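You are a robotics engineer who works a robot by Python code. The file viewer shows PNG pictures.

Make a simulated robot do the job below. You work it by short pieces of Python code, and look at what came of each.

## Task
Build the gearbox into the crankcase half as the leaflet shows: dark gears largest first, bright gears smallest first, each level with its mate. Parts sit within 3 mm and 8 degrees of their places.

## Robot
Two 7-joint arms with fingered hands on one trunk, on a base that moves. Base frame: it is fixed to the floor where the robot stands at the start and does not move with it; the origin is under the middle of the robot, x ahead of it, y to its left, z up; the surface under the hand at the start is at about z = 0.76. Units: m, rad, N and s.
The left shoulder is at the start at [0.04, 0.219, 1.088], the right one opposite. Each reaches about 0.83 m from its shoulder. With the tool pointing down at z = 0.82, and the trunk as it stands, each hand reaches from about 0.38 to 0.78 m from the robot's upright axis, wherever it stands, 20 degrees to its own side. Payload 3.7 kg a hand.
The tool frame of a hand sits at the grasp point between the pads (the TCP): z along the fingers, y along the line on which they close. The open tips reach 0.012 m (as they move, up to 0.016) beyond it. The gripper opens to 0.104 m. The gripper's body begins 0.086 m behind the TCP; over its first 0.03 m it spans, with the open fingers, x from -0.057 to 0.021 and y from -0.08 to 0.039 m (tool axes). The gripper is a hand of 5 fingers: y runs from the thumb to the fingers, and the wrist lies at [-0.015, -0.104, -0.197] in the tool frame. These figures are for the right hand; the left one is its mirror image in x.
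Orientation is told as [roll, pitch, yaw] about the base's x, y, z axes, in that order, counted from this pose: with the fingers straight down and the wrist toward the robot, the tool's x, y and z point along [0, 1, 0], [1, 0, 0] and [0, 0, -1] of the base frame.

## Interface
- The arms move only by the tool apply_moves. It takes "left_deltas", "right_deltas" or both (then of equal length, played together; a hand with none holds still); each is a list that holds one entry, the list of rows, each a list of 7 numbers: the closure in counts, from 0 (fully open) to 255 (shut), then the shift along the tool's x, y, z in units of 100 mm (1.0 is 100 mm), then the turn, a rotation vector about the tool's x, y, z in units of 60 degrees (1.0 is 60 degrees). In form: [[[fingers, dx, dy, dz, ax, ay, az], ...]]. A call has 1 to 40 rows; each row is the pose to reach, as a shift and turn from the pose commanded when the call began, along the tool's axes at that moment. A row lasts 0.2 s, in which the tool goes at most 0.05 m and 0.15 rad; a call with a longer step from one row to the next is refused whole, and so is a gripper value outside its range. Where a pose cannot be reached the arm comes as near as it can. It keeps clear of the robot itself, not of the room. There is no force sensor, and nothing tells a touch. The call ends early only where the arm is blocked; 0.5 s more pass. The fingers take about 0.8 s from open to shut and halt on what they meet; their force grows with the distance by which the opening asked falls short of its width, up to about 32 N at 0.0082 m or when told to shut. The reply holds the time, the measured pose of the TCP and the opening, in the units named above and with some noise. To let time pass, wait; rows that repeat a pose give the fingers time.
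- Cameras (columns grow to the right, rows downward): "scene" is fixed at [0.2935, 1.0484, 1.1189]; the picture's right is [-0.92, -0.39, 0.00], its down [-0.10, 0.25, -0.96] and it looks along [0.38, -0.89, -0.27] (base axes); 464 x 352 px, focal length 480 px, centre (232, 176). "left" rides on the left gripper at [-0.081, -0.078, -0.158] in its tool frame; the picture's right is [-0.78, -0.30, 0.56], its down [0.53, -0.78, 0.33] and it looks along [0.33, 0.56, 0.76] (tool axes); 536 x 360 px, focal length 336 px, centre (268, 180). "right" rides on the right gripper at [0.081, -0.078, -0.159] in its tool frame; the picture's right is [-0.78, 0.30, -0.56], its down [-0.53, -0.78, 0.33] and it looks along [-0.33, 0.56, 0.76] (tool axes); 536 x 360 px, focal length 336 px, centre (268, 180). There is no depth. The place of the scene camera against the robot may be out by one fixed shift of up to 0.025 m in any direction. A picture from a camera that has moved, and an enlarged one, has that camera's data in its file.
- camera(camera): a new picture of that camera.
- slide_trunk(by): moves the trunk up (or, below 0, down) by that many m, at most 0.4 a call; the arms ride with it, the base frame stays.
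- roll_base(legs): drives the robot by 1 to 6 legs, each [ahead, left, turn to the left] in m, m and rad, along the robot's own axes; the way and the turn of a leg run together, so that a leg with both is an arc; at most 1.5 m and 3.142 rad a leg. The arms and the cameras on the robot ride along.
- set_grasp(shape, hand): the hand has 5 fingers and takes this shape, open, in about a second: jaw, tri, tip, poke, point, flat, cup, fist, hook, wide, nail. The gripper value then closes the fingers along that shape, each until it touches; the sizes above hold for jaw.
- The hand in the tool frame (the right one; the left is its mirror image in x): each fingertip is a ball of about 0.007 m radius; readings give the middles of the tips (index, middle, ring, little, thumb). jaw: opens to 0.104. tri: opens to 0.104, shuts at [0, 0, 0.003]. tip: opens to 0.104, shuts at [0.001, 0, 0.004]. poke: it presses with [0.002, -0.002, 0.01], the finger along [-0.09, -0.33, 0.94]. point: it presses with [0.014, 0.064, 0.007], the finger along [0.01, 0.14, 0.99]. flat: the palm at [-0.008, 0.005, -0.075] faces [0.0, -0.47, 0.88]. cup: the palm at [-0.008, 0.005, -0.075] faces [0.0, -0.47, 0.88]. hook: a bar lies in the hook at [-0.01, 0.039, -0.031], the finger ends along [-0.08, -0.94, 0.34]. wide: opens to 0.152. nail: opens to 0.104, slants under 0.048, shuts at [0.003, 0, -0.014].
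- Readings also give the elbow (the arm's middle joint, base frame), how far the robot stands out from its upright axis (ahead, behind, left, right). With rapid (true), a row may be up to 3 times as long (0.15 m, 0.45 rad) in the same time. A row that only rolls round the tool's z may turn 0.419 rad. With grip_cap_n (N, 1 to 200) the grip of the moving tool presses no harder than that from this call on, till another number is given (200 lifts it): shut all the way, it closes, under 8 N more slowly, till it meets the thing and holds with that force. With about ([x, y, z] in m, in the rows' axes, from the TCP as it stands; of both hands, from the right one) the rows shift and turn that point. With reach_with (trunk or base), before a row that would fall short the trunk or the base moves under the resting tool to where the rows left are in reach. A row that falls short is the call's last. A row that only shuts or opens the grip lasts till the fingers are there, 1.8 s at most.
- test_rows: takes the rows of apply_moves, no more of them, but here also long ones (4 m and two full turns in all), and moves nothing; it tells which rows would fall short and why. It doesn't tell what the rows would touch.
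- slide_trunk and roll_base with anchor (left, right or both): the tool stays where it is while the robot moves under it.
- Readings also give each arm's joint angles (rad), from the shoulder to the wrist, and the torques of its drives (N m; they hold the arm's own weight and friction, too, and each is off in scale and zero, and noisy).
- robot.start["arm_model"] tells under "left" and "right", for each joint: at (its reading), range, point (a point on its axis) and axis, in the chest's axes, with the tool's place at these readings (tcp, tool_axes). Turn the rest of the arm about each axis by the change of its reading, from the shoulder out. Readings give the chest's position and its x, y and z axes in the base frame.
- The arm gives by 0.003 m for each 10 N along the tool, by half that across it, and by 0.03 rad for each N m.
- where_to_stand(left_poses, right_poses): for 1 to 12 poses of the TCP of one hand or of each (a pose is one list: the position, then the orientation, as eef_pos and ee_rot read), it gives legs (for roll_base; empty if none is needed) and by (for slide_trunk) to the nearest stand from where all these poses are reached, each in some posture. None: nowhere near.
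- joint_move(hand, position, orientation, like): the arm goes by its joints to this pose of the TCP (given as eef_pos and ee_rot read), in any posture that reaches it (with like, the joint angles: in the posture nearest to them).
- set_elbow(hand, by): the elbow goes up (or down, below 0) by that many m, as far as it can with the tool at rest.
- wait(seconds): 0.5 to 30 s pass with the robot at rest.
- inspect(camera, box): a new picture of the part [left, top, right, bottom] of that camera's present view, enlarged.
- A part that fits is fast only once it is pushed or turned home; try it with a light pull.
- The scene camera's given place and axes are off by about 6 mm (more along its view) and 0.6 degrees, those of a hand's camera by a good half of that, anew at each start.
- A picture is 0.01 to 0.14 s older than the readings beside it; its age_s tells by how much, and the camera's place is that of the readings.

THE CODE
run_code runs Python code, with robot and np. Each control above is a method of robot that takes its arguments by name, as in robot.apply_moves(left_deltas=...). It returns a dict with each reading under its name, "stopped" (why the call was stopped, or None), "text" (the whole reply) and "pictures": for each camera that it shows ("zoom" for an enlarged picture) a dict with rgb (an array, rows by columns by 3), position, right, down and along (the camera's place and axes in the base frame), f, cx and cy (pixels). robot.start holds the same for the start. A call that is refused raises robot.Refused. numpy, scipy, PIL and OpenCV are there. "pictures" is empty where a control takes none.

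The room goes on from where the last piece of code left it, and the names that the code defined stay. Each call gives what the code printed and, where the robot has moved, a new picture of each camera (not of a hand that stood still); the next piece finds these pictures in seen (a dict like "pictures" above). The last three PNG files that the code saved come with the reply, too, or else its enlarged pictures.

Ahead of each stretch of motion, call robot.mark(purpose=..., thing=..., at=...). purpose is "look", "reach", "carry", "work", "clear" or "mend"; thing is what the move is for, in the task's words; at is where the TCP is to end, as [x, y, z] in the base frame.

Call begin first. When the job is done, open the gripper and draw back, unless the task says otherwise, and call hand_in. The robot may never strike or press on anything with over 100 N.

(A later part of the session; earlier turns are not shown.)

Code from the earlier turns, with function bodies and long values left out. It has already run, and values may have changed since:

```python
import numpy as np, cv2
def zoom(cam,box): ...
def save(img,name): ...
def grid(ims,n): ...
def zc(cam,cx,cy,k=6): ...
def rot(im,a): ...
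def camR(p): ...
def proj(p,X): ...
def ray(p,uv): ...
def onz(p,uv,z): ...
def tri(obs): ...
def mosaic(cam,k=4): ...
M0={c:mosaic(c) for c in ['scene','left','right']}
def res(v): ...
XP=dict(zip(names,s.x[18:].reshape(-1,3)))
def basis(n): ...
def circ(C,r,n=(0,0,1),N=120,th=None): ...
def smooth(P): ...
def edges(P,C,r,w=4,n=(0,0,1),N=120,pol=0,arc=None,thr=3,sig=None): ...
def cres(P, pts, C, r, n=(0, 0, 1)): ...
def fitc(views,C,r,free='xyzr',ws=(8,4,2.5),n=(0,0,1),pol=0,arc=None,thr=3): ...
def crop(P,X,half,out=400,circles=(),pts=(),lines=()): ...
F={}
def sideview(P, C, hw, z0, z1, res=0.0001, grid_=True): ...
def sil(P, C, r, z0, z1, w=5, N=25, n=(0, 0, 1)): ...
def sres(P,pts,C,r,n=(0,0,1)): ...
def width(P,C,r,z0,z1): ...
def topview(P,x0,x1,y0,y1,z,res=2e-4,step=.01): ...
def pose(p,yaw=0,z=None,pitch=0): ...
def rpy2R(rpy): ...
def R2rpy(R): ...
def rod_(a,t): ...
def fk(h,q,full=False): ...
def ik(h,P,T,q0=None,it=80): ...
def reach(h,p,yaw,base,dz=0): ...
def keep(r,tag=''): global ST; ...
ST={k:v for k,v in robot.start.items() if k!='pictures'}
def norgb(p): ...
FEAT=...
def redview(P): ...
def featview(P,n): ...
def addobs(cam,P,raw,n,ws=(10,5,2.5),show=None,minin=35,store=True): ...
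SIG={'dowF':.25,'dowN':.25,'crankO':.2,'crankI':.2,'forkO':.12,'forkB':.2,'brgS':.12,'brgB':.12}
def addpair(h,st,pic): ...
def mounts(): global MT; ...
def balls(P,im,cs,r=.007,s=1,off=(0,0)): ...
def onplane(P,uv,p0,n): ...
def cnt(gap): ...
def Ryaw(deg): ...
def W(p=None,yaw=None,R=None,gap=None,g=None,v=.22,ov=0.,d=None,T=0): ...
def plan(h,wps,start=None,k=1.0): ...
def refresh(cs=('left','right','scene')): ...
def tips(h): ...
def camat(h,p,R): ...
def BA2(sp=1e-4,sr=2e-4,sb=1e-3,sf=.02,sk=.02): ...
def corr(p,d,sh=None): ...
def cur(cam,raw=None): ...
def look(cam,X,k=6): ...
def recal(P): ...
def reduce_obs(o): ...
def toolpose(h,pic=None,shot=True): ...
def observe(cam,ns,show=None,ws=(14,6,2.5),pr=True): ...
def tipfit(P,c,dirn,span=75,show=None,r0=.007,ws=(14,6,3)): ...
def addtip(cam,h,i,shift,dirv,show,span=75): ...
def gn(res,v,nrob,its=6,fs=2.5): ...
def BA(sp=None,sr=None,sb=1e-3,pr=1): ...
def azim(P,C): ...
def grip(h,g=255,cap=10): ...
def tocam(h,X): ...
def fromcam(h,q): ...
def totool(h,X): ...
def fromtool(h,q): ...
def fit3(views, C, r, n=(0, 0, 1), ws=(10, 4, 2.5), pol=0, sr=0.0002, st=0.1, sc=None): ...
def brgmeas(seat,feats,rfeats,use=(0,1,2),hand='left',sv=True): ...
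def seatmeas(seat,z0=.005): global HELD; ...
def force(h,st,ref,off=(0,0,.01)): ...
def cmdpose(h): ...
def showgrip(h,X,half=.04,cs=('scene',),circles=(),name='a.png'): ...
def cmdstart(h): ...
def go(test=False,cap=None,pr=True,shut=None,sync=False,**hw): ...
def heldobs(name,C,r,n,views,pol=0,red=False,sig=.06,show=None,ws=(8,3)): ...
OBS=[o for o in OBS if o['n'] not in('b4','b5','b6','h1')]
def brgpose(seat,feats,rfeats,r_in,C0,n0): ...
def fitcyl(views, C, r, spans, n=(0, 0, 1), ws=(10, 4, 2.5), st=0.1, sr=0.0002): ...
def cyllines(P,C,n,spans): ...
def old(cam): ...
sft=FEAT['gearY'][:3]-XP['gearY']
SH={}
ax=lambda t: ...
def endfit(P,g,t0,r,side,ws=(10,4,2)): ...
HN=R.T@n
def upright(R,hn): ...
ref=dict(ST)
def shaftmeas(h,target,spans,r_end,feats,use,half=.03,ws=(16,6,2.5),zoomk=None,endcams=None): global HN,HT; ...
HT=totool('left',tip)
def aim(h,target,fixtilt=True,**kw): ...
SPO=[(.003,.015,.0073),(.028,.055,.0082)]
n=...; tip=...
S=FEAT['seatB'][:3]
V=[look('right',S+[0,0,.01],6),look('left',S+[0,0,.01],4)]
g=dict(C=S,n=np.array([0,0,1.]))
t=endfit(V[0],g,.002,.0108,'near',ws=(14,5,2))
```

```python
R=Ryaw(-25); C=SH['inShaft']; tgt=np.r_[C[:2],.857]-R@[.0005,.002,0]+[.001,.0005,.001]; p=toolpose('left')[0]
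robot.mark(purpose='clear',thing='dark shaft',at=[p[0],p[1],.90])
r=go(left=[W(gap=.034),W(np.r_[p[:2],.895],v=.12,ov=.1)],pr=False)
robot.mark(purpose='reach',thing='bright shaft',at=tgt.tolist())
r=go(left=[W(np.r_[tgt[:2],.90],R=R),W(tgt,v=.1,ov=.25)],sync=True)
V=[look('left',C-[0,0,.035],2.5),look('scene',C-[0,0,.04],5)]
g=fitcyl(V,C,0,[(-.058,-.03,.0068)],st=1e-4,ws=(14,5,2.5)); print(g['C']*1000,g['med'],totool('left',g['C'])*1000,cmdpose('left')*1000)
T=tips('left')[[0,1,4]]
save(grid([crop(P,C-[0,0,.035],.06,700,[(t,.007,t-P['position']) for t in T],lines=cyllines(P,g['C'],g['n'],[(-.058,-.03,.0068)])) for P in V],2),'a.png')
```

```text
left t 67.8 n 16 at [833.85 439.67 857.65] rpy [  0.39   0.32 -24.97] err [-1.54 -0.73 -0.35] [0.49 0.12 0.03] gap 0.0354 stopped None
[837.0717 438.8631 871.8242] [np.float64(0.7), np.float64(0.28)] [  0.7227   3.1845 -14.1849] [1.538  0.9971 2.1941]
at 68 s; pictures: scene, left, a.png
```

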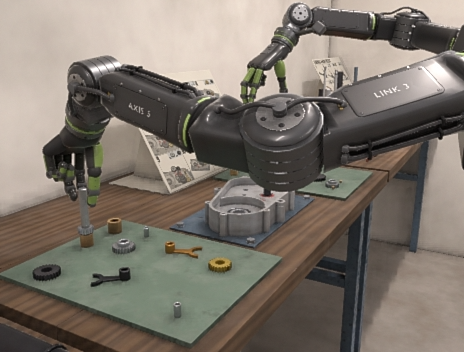

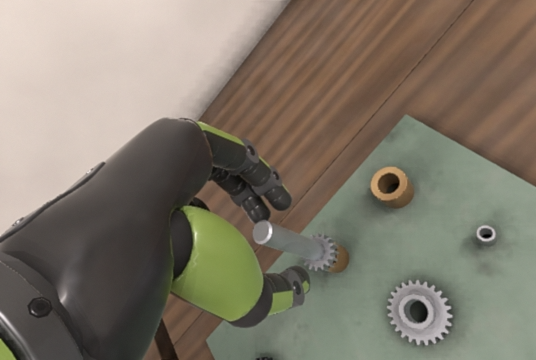

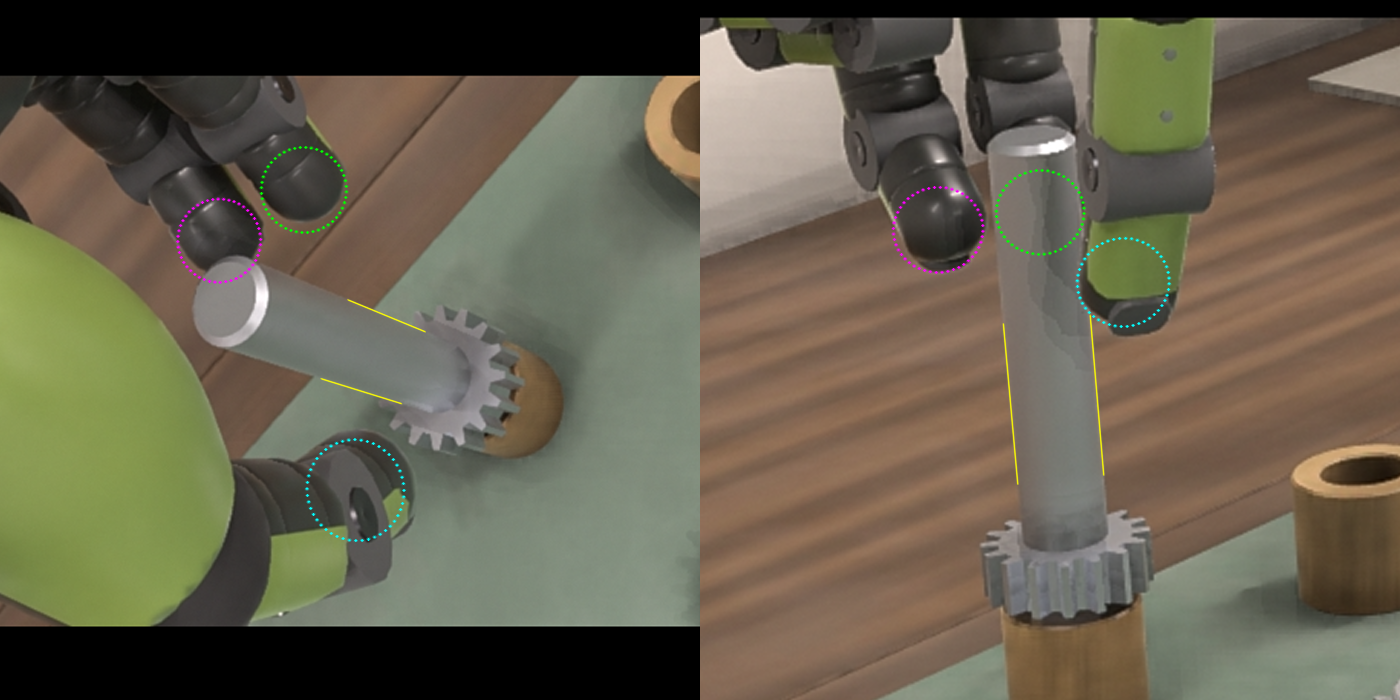

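```python
FEAT['B3']=np.r_[XP['B3']+sft,.0070]; FEAT['dowel1']=np.r_[XP['dowel1']+sft,.0032]; SIG['B3']=SIG['dowel1']=.15
sh=[]
for n_ in['B3','dowel1']:
    addobs('left',old('left'),M0['left'],n_,show=sh) and OBS[-1].update(t=0); addobs('scene',old('scene'),M0['scene'],n_,ws=(5,2.5),show=sh)
observe('left',['B3','dowel1'],sh,ws=(20,8,3)); BA(pr=0); print(FEAT['B3'],FEAT['dowel1']); save(grid(sh,6),'b.png')
r=grip('left',255,8)
HT=np.array([0,.0015,toolpose('left')[0][2]-.7692]); Rn=rpy2R(np.radians([1.0,.3,-25])); S=FEAT['seatS'][:3]; tgt=S+[0,0,.007]-Rn@HT; HN=np.array([0,0,-1.]); HN=Rn.T@[0,0,1.]; print(HT,tgt)
robot.mark(purpose='carry',thing='bright shaft',at=(tgt-[0,0,.03]).tolist())
p=toolpose('left')[0]
r=go(left=[W(d=[0,0,.03],v=.06),W(d=[0,0,.04],v=.12,ov=.5),W(np.r_[tgt[:2],p[2]+.07],R=Rn,v=.18,ov=.4),W(tgt,v=.06,ov=.25)]); ref=dict(ST)
SPI=[(.002,.012,.0058),(.040,.065,.0068)]
tip,n=shaftmeas('left',FEAT['seatS'][:3],SPI,.0056,{'left':['kickH','drumH','dowN'],'right':['kickH','drumH','rodH']},['left','right'],ws=(20,8,3))
```

```text
left B3 ok [2.2  0.63] dr 0.01 med 0.10 [120]
left dowel1 ok [ 1.81 -0.23] dr 0.05 med 0.11 [120]
[0.768  0.4278 0.7853 0.007 ] [0.7638 0.3644 0.7867 0.0032]
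t 69.5 gap 0.0069 [[-0.0093, 0.0085, 0.0035], [0.0086, 0.0112, 0.0043], [0.0005, -0.015, 0.0031]] None
[0.     0.0015 0.0886] [0.6235 0.1491 0.8865]
left t 75.3 n 23 at [624.51 150.8  889.14] rpy [  0.84  -0.   -24.87] err [1.02 1.68 2.66] [-0.27 -0.21  0.13] gap 0.0059 stopped None
tip-target [-0.157   1.2426 10.7178] tilt [ 0.236  -0.2473] dr 0.02 [np.float64(0.62), np.float64(0.07)] ends [[-0.31, 0.21], [2.55, 0.57]] in hand [-0.491   0.4545 87.4527] was [ 0.      1.5    88.5814]
at 75 s; pictures: scene, left, b.png, a.png
```

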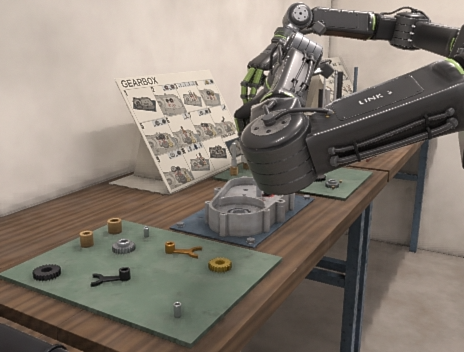

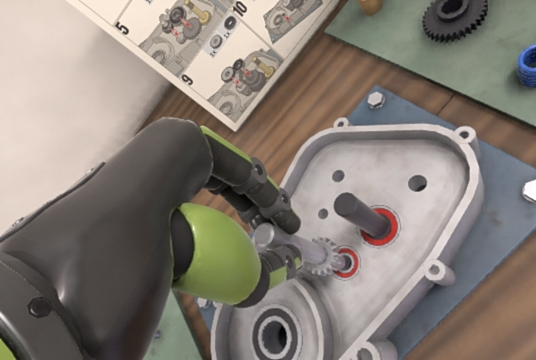

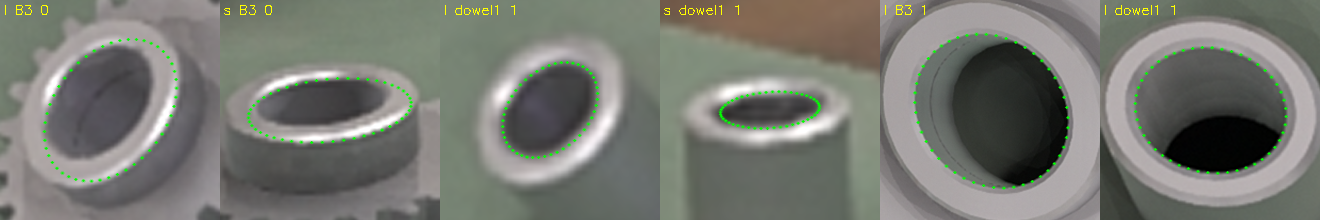

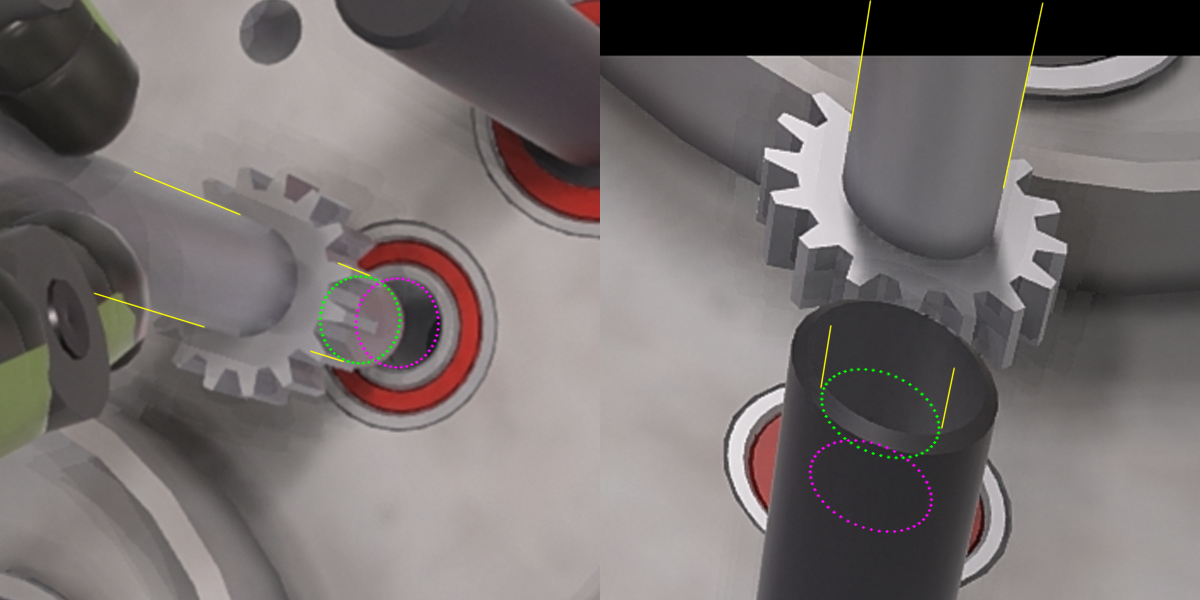

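```python
V=[look('left',tip+n*.01,6),look('scene',tip+n*.015,6),look('left',tip+n*.06,2.5)]
g=dict(C=tip,n=n); S=FEAT['seatS'][:3]
tt=endfit(V[2],g,.103,.006,'far',ws=(12,4,2)); print(tt)
save(grid([crop(P,c,hf,640,[(tip,.0056,n),(S,.006),(tip+n*tt[0],.006,n)],lines=cyllines(P,tip,n,SPI)) for P,c,hf in zip(V,[tip+n*.01,tip+n*.015,tip+n*.06],[.018,.035,.04])],3),'a.png')
```

```text
(np.float64(0.10235627423317176), np.float64(0.5024957614756677))
at 75 s; pictures: a.png
```

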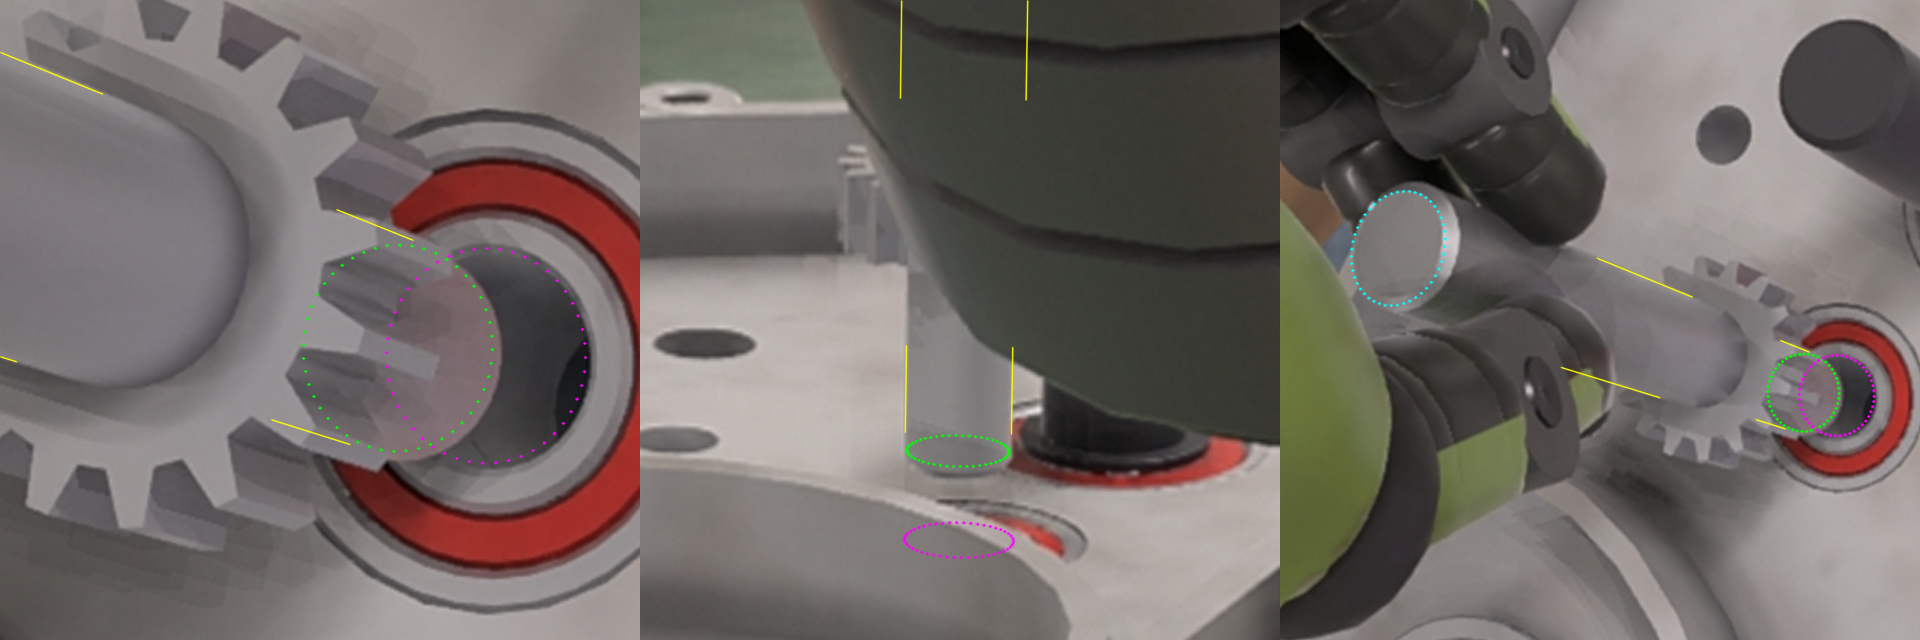

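```python
tip=tip-n*.0012; HT=totool('left',tip)
r=go(left=[W(d=[0,-.00125,-.007],T=.7)]); print(force('left',ST,ref))
SPD={'left':[(.040,.065,.0068)],'right':[(.040,.06,.0068)],'scene':[(.002,.016,.0058)]}
tip,n=shaftmeas('left',FEAT['seatS'][:3],SPD,.0056,{'left':['kickH','drumH','dowN'],'right':['kickH','drumH','rodH']},['left','right','scene'],ws=(10,4,2.5),endcams=['left'])
```

```text
left t 76.3 n 4 at [625.11 148.05 883.26] rpy [  0.9   -0.1  -24.87] err [ 0.93 -1.5   1.18] [ 0.02 -0.11  0.01] gap 0.0056 stopped None
(array([ 0.6, -0.6, -0.9]), array([ 0.12, -0.74, -0.12,  0.02, -0.05, -0.06,  0.02]))
left dowN out of view
numpy/_core/fromnumeric.py:3860: RuntimeWarning: Mean of empty slice.
  return _methods._mean(a, axis=axis, dtype=dtype,
numpy/_core/_methods.py:144: RuntimeWarning: invalid value encountered in scalar divide
  ret = ret.dtype.type(ret / rcount)
tip-target [ 0.493   0.436  -3.7375] tilt [ 0.352  -1.1566] dr 0.02 [np.float64(0.51), np.float64(0.11), np.float64(0.23)] ends [[-7.04, 0.39], [0.0, nan], [0.39, 0.64]] in hand [ 0.522  -0.3295 95.7098] was [-0.506   0.4478 88.6526]
at 76 s; pictures: scene, left, a.png
```

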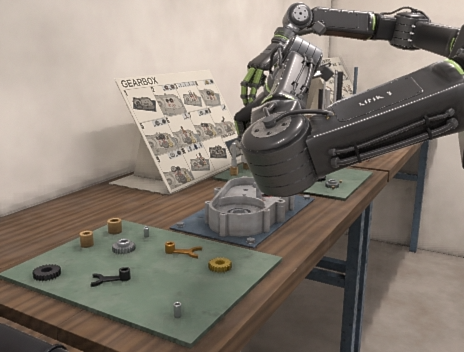

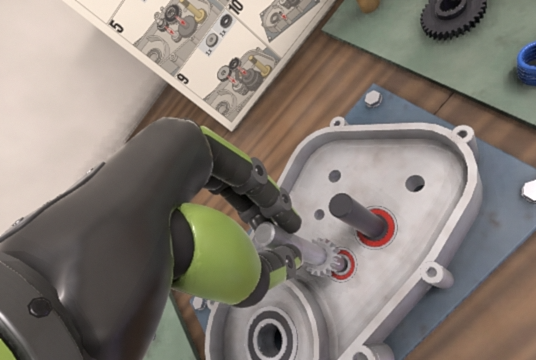

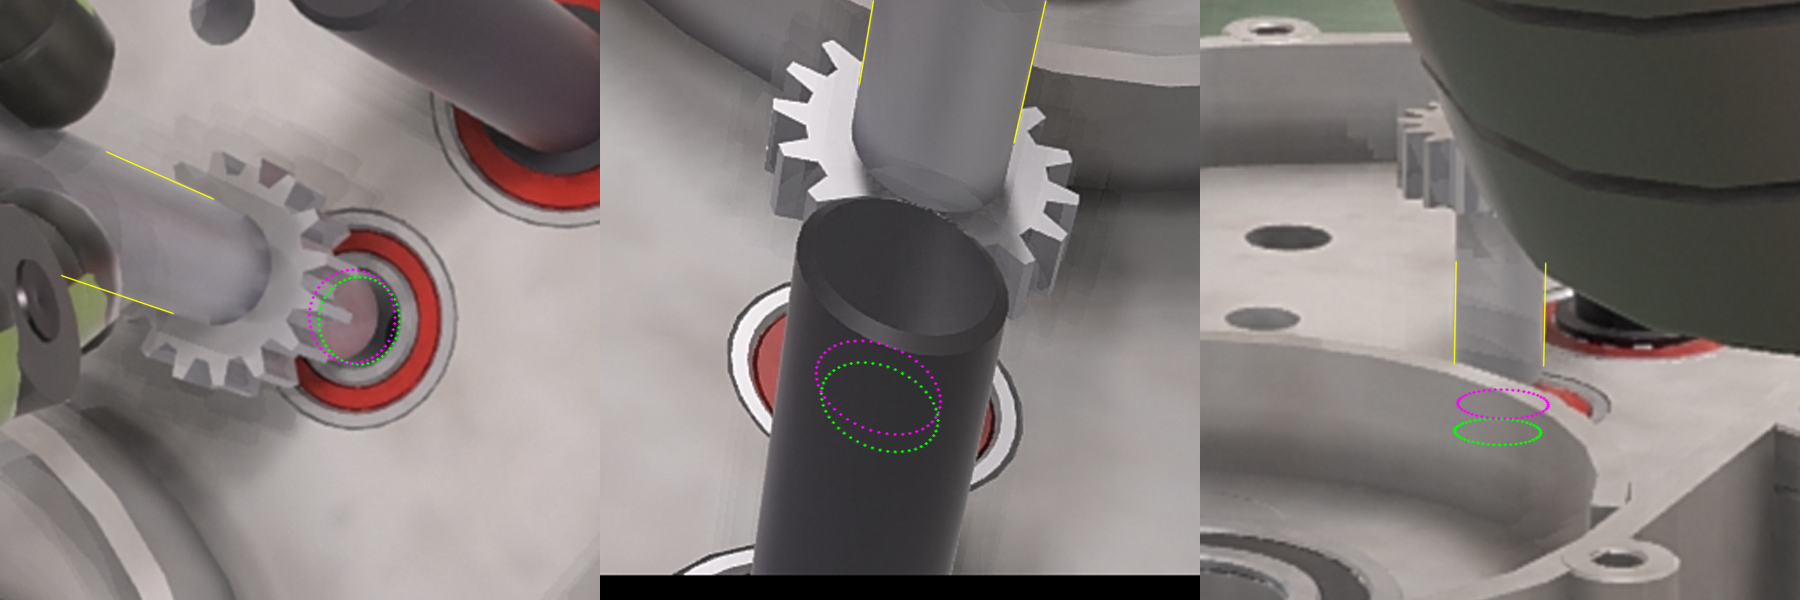

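```python
HT=np.array([-.000506,.000448,.08865]); p,R=toolpose('left'); S=FEAT['seatS'][:3]; print('by hand pose',(p+R@HT-S)*1000)
tip=p+R@HT; n=np.array([0,0,1.])
P=look('left',tip,6); a=azim(P,tip)
f=fitc([P],tip+[0,0,.0005],.0058,free='xy',ws=(8,4,2),arc=(a-60,a+60)); print('end',(f['C']-S)*1000,f['med'])
P2=look('left',tip+[0,0,.1035],6); f2=fitc([P2],tip+[0,0,.1035],.0056,free='xyr',ws=(14,5,2),pol=0); print('top',(f2['C']-S)*1000,f2['r']*2000,f2['med'])
save(grid([crop(P,tip,.013,500,[(f['C'],f['r']),(S,.006)]),crop(P2,f2['C'],.011,500,[(f2['C'],f2['r'])])],2),'a.png')
```

```text
by hand pose [ 0.7145 -0.9263  3.2994]
end [0.3828 0.5192 3.7994] 0.10661889317954293
top [  0.7595  -1.9827 106.7994] 12.234345979089719 0.4371786295437473
at 76 s; pictures: a.png
```

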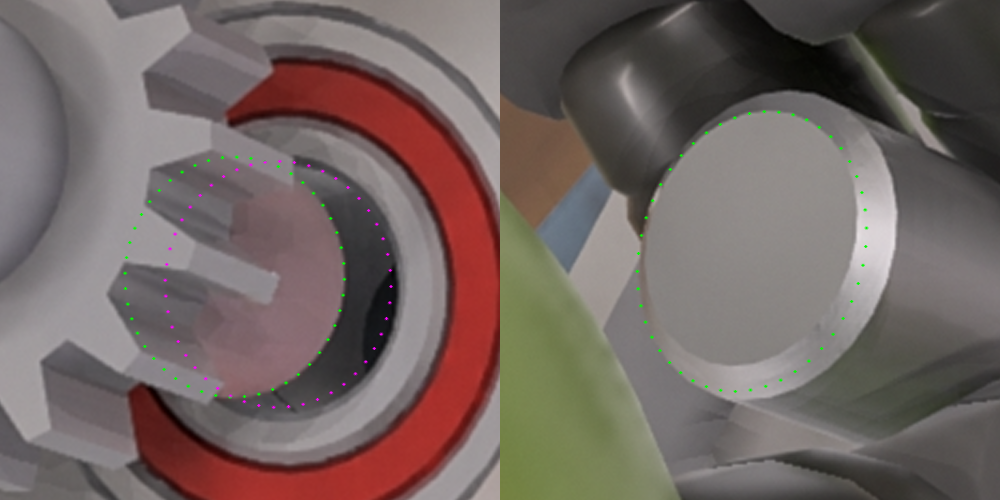

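```python
HT=totool('left',f['C']); HN=toolpose('left')[1].T@((f2['C']-f['C'])/np.linalg.norm(f2['C']-f['C']))
r=go(left=[W(d=[-.0008,-.0003,-.0015],T=.4),W(d=[0,0,-.008],T=.8,ov=.2)]); print(force('left',ST,ref))
observe('left',['kickH','drumH'],pr=False); observe('right',['kickH','drumH','rodH'],pr=False); BA(pr=0); S=FEAT['seatS'][:3]
tip=fromtool('left',HT); n=toolpose('left')[1]@HN; print((tip-S)*1000)
P2=look('left',tip+n*.103,6); f3=fitc([P2],tip+n*.103,.0061,free='xy',ws=(14,5,2)); print('top moved in hand',(totool('left',f3['C'])-totool('left',tip+n*.103))*1000,(f3['C']-S)*1000)
V=[look('left',tip+n*.01,5),look('scene',tip+n*.015,6)]
save(grid([crop(P,tip+n*.012,.03,600,[(tip+n*.033,.0133,n),(S,.006)]) for P in V],2),'a.png')
```

```text
left t 78.0 n 6 at [623.92 147.76 873.5 ] rpy [  0.89   0.01 -24.87] err [-0.15 -0.55  0.11] [0.03 0.1  0.01] gap 0.0056 stopped None
(array([ 0.5, -0.6, -0.7]), array([ 0.07,  0.01, -0.23,  0.26, -0.04,  0.02, -0.06]))
[-0.9886  0.3826 -6.1174]
top moved in hand [-0.5914  0.6387 -0.0095] [-0.0915 -2.9956 96.8489]
at 78 s; pictures: scene, left, a.png
```

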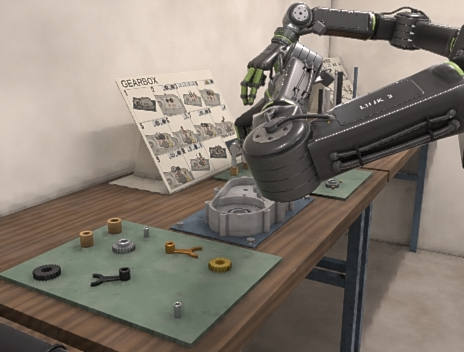

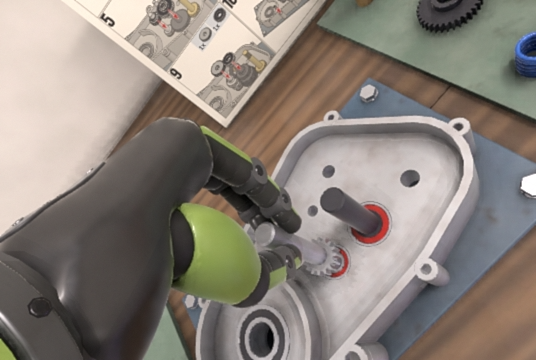

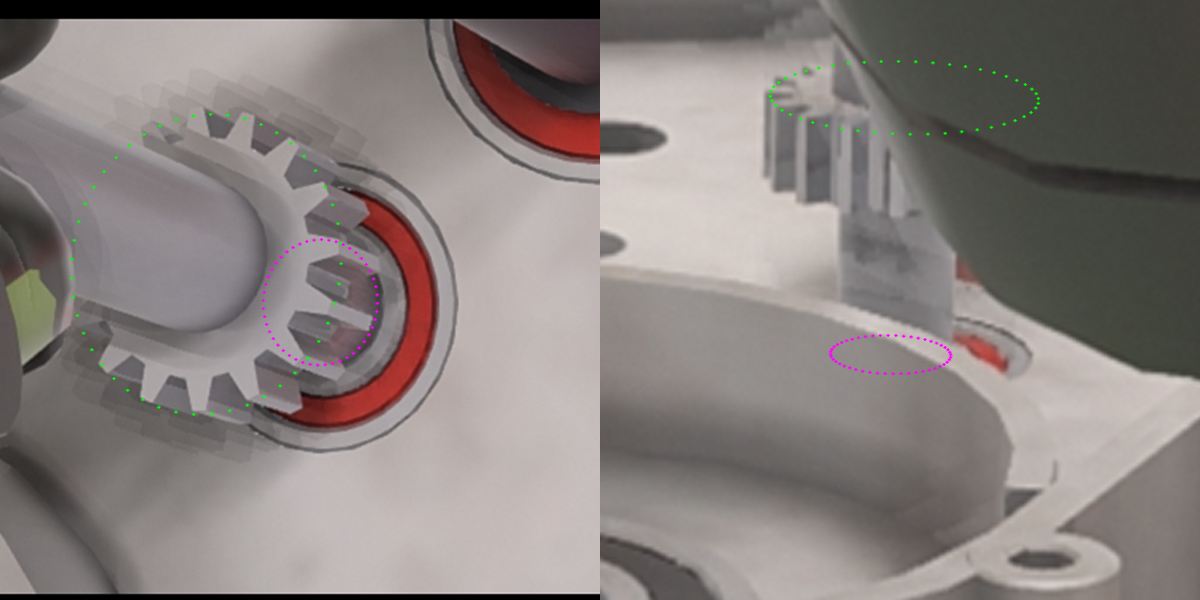

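```python
r=go(left=[W(d=[.0004,.0018,-.018],v=.03)]); print(force('left',ST,ref))
observe('left',['kickH','drumH'],pr=False); observe('right',['kickH','drumH','rodH'],pr=False); BA(pr=0); S=FEAT['seatS'][:3]; print((fromtool('left',HT)-S)*1000)
V=[look('left',S+[0,0,.01],5),look('scene',S+[0,0,.01],6)]
save(grid([crop(P,S+[0,0,.01],.03,600,[(S+[0,0,.0105],.0133)]) for P in V],2),'a.png')
for p,y in[((.60,.36,1.0),-58),((.62,.34,1.02),-60),((.60,.38,1.05),-60)]:
    P=camat('left',p,Ryaw(y)); print(p,y,P['position'],[np.round(proj(P,FEAT[n][:3]+[0,0,dz])) for n in['seatS','kickH','rodH'] for dz in(0,.085)])
```

```text
left t 79.3 n 5 at [624.72 150.39 854.91] rpy [  0.88  -0.22 -24.9 ] err [ 0.66  0.18 -0.07] [-0.12 -0.21 -0.03] gap 0.0056 stopped None
(array([-0.8, -0.2, -2.9]), array([-0.44,  0.22, -0.18,  0.48, -0.09,  0.  ,  0.02]))
[ -0.023    1.8906 -23.8373]
(0.6, 0.36, 1.0) -58 [0.4891 0.3849 1.165 ] [array([374., 110.]), array([349.,  72.]), array([385.,  54.]), array([364.,   8.]), array([345., 102.]), array([317.,  65.])]
(0.62, 0.34, 1.02) -60 [0.51   0.3688 1.185 ] [array([388., 129.]), array([366.,  95.]), array([396.,  73.]), array([377.,  31.]), array([357., 121.]), array([332.,  88.])]
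(0.6, 0.38, 1.05) -60 [0.49   0.4088 1.215 ] [array([380., 116.]), array([360.,  83.]), array([388.,  66.]), array([370.,  27.]), array([353., 109.]), array([330.,  78.])]
at 79 s; pictures: scene, left, a.png
```

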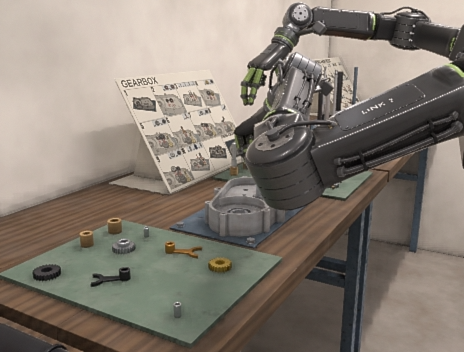

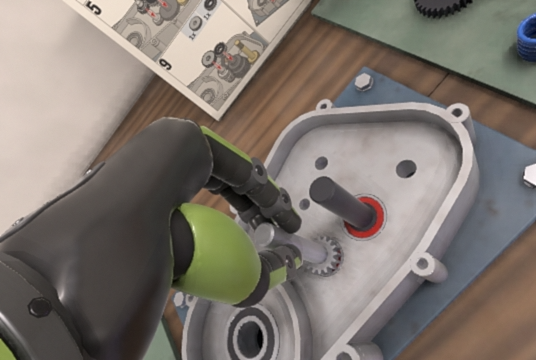

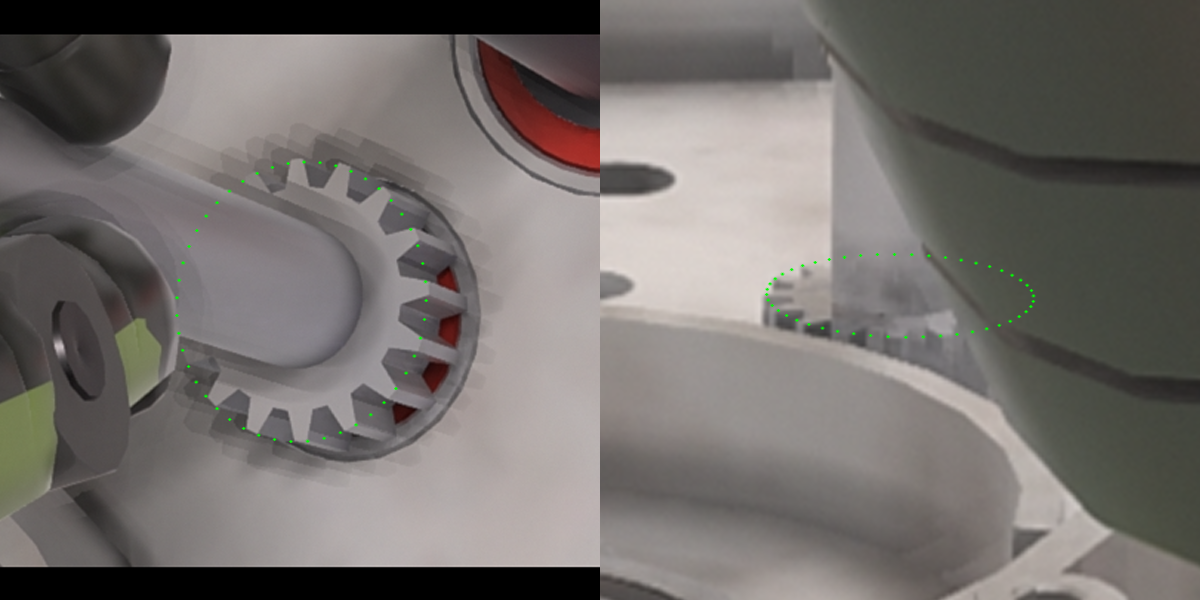

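```python
p=toolpose('left')[0]
robot.mark(purpose='clear',thing='bright shaft',at=[p[0],p[1],.91])
r=go(left=[W(gap=.034),W(np.r_[p[:2],.91],v=.12,ov=.1)],pr=False)
R=Ryaw(58); C=SH['rod']; tgt=np.r_[C[:2],.840]-R@[0,.002,0]
robot.mark(purpose='reach',thing='fork rod',at=tgt.tolist())
r=go(left=[W([.60,.38,1.03],yaw=-55,gap=.05)],right=[W(np.r_[tgt[:2],.90],R=R,gap=.032),W(tgt,v=.1,ov=.3)],sync=True)
observe('right',['D1']); observe('left',['kickH','drumH','rodH','dowF','dowN','crankI','gearY'],ws=(20,8,3)); BA(pr=1)
V=[look('right',C-[0,0,.035],2.5),look('scene',C-[0,0,.04],6)]
g=fitcyl(V,C,0,[(-.038,-.022,.0048),(-.058,-.046,.0074)],st=1e-4,ws=(14,5,2.5)); print(g['C']*1000,g['med'],totool('right',g['C'])*1000,cmdpose('right')*1000)
T=tips('right')[[0,1,4]]
save(grid([crop(P,C-[0,0,.035],.06,700,[(t,.007,t-P['position']) for t in T],lines=cyllines(P,g['C'],g['n'],[(-.038,-.022,.0048),(-.058,-.046,.0074)])) for P in V],2),'a.png')
```

```text
left t 85.0 n 9 at [ 599.38  378.67 1031.81] rpy [  0.1    0.34 -55.2 ] err [-0.62 -1.33  1.81] [ 0.33  0.11 -0.2 ] gap 0.0484 stopped None
right t 85.0 n 9 at [779.59 -86.7  842.68] rpy [-0.02  0.2  58.01] err [ 0.61 -3.49  2.68] [-0.18  0.09  0.01] gap 0.032 stopped None
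right D1 out of view
left kickH ok [-0.26 -0.84] dr -0.01 med 0.09 [120]
left drumH ok [-0.07 -0.77] dr -0.02 med 0.10 [120]
left rodH ok [-0.08 -0.57] dr -0.01 med 0.08 [120]
left dowF ok [ 0.15 -0.43] dr 0.01 med 0.13 [116]
left dowN ok [-0.34 -0.38] dr 0.10 med 0.34 [93]
left crankI ok [ 0.12 -0.27] dr -0.30 med 0.14 [101]
left gearY ok [-0.1   0.34] dr -0.01 med 0.11 [120]
cost 125.4 n 201 base [0.2548 0.6171 0.8702]
left [-3.41 -1.29 -5.59  0.08 -2.91 -2.15 -4.5 ] sd [0.31 0.34 0.54 0.86 0.68 0.58 1.67]
right [ 1.91 -2.88  3.66 -4.55  1.65  5.82  3.88] sd [0.5  0.53 0.68 1.05 1.2  0.75 1.96]
scene [-8.23  4.96  3.47 -4.49 -1.34 -1.79  1.01] sd [0.72 0.59 3.3  0.43 0.66 0.55 3.67]
('left', 85.0) [ 0.36  0.05  0.73 -0.19 -0.06 -0.16]
rms mm 0.026 []
[781.2524 -84.1295 853.3851] [np.float64(0.24), np.float64(0.4)] [ -0.0485   3.0269 -10.7146] [-0.2287  2.7103 -2.6993]
at 85 s; pictures: scene, right, left, a.png
```

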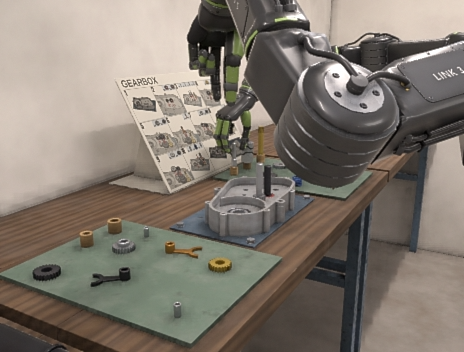

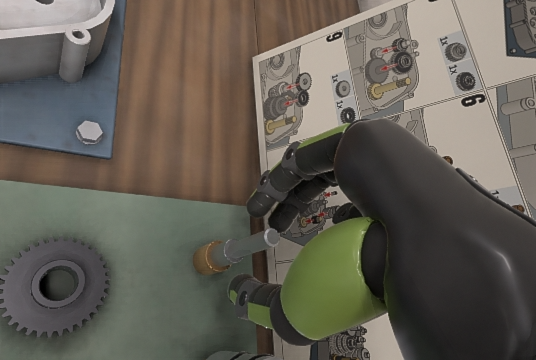

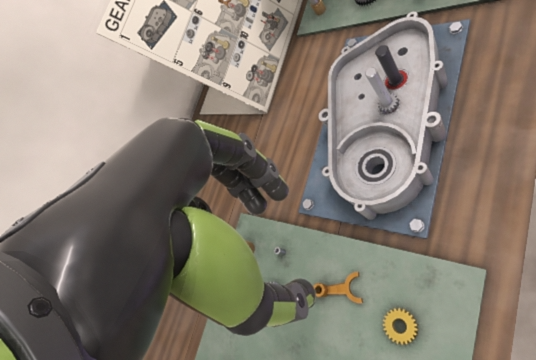

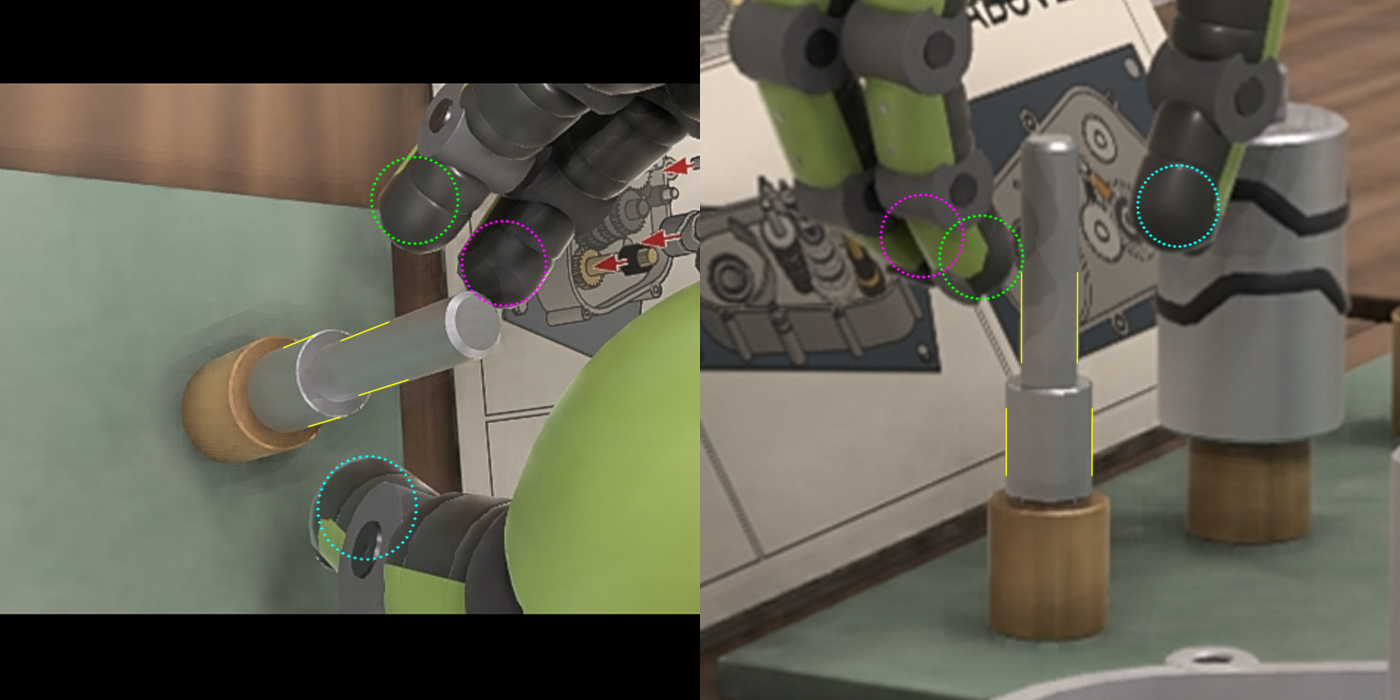

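```python
sfr=FEAT['D1'][:3]-XP['D1']
for n_,r_ in[('D2',.0085),('D3',.0085),('B2',.007)]:
    FEAT[n_]=np.r_[F[n_]['C']+sfr,r_]; SIG[n_]=.15
sh=[]
for n_ in['D2','D3','B2']:
    addobs('right',old('right'),M0['right'],n_,ws=(6,3),show=sh) and OBS[-1].update(t=0); addobs('scene',old('scene'),M0['scene'],n_,ws=(4,2.5),show=sh)
observe('right',['D2'],sh,ws=(20,8,3)); BA(pr=0); print([FEAT[k] for k in['D2','D3','B2']]); save(grid(sh,7),'b.png')
r=grip('right',255,8); print(toolpose('right')[0])
HT=np.array([0,.002,toolpose('right')[0][2]-.7692]); Rn=Ryaw(58); S=FEAT['rodH'][:3]; tgt=S+[0,0,.006]-Rn@HT; HN=Rn.T@[0,0,1.]; print(HT,tgt)
robot.mark(purpose='carry',thing='fork rod',at=(tgt-[0,0,.029]).tolist())
p=toolpose('right')[0]
r=go(right=[W(d=[0,0,.03],v=.06),W(d=[0,0,.04],v=.12,ov=.5),W(np.r_[tgt[:2],p[2]+.07],R=Rn,v=.18,ov=.4),W(tgt,v=.06,ov=.25)]); ref=dict(ST)
SPR=[(.003,.016,.0048),(.026,.040,.0074),(.048,.06,.0048)]
tip,n=shaftmeas('right',FEAT['rodH'][:3],SPR,.0046,{'left':['kickH','drumH','dowN','dowF'],'right':['kickH','drumH','dowF','crankI']},['right','left','scene'],ws=(20,8,3),endcams=['right','scene'])
```

```text
right D2 ok [-0.03 -1.75] dr 0.59 med 0.13 [120]
[array([ 0.6886, -0.0874,  0.7847,  0.0088]), array([ 0.5967, -0.2095,  0.7848,  0.0084]), array([ 0.5185, -0.0795,  0.7846,  0.007 ])]
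t 87.1 gap 0.0017 [[0.0089, 0.01, 0.0041], [-0.0092, 0.001, 0.0036], [-0.0001, -0.0064, 0.0021]] None
[ 0.7795 -0.0865  0.8424]
[0.     0.002  0.0732] [0.666  0.1278 0.8701]
right t 91.4 n 19 at [665.39 129.33 867.81] rpy [-0.33  0.06 58.08] err [-0.58  1.5  -2.32] [-0.22 -0.25  0.08] gap 0.0001 stopped None
right kickH out of view
tip-target [ 2.5144 -2.1551  1.9196] tilt [-2.5451  4.8761] dr 0.12 [np.float64(0.14), np.float64(0.18), np.float64(0.27)] ends [[0.47, 0.26], [0.84, 0.1], [-4.72, 0.53]] in hand [-3.9893 -0.2012 75.3001] was [ 0.      2.     73.1569]
at 91 s; pictures: scene, right, b.png, a.png
```

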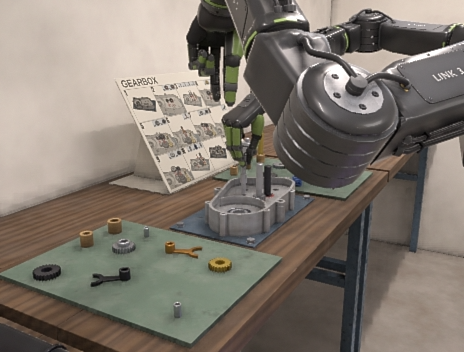

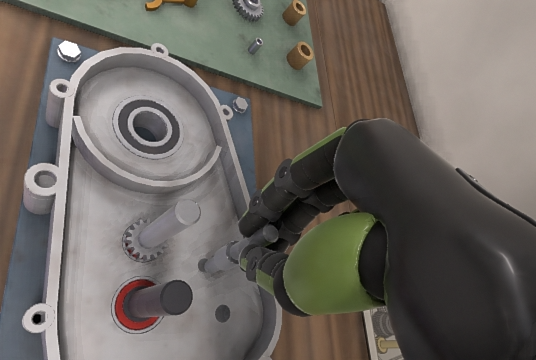

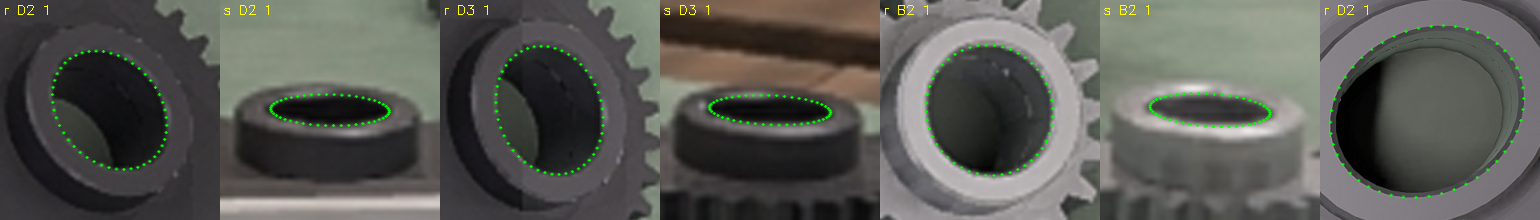

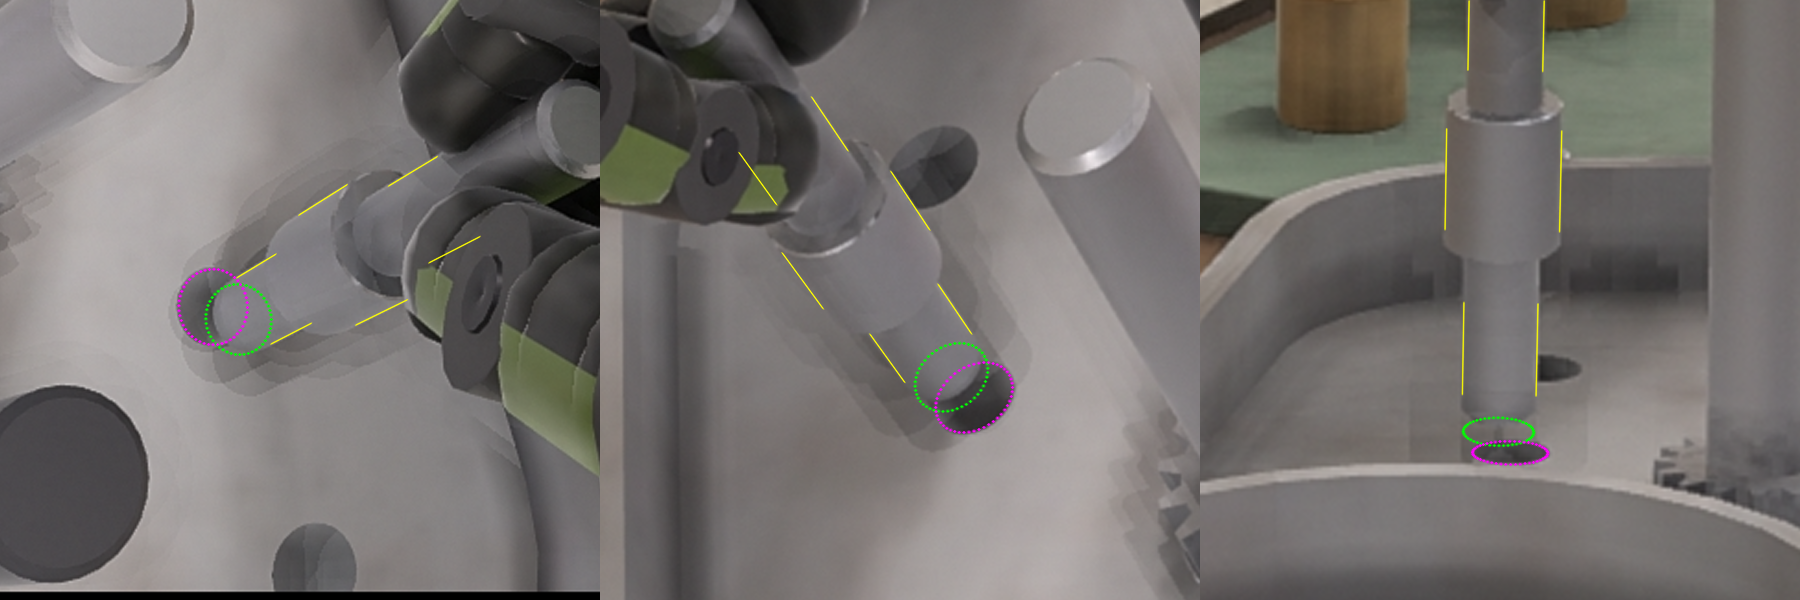

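```python
tip=tip+n*.0027; HT=totool('right',tip); print(ST['right_fingertips'])
def shaftmeas(h,target,spans,r_end,feats,use,half=.03,ws=(16,6,2.5),zoomk=None,endcams=None,ew=(7,3,2)):
    global HT,HN
    for c,fs in feats.items(): observe(c,fs,ws=(20,8,3),pr=False)
    BA(pr=0); p,R=toolpose(h); tip=p+R@HT; n=R@HN; mid=tip+n*.025
    V=[look(c,mid,(zoomk or {}).get(c,{h:3.0}.get(c,5.5))) for c in use]
    sp={i:spans[c] for i,c in enumerate(use)} if isinstance(spans,dict) else spans
    g=fitcyl(V,tip,0,sp,n=n,ws=ws,st=.03,sr=1e-4); ts=[endfit(P,g,0,r_end,'near',ws=ew) for P in V]
    good=[t for (t,m),c in zip(ts,use) if m<.6 and abs(t)<.002 and (endcams is None or c in endcams)]; t=np.median(good) if good else 0
    tip=g['C']+g['n']*t; print('tip-target',(tip-target)*1000,'tilt',g['tilt'],'dr %.2f'%(g['dr']*1000),g['med'],'ends',np.round(np.array(ts)*[1000,1],2).tolist(),'in hand',totool(h,tip)*1000,'was',HT*1000)
    HT=totool(h,tip); HN=R.T@g['n']
    save(grid([crop(P,tip+n*.018,half*1.3,600,[(tip,r_end,g['n']),(target,r_end+.0003)],lines=cyllines(P,g['C'],g['n'],sp[i] if isinstance(sp,dict) else sp)) for i,P in enumerate(V)],len(V)),'a.png')
    return tip,g['n']
S=FEAT['rodH'][:3]
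r=go(right=[aim('right',S+[0,0,.003],T=.9)]); print(force('right',ST,ref))
tip,n=shaftmeas('right',FEAT['rodH'][:3],SPR,.0046,{'left':['kickH','dowN','dowF'],'right':['drumH','dowN','crankI']},['right','left','scene'],ws=(14,6,2.5),endcams=['right','left'])
```

```text
[[0.0089, 0.01, 0.0041], [-0.009, 0.0005, 0.0041], [-0.0252, -0.0033, -0.0643], [-0.0367, -0.0065, -0.0708], [0.0014, -0.0067, 0.0026]]
right t 92.7 n 5 at [666.19 125.53 867.05] rpy [ 4.47 -2.86 57.94] err [-0.45 -0.23  0.4 ] [ 0.14 -0.01 -0.02] gap 0.0001 stopped None
(array([-0.9, -0.2,  1.5]), array([-0.9 ,  0.51,  0.33, -0.09,  0.04,  0.  , -0.03]))
tip-target [0.4963 0.7432 3.4623] tilt [-0.1608  0.06  ] dr 0.12 [np.float64(0.15), np.float64(0.18), np.float64(0.19)] ends [[-0.04, 0.08], [0.32, 0.09], [-0.2, 0.33]] in hand [-3.9668 -0.0476 72.4604] was [-3.7823 -0.0724 72.6112]
at 93 s; pictures: scene, right, a.png
```

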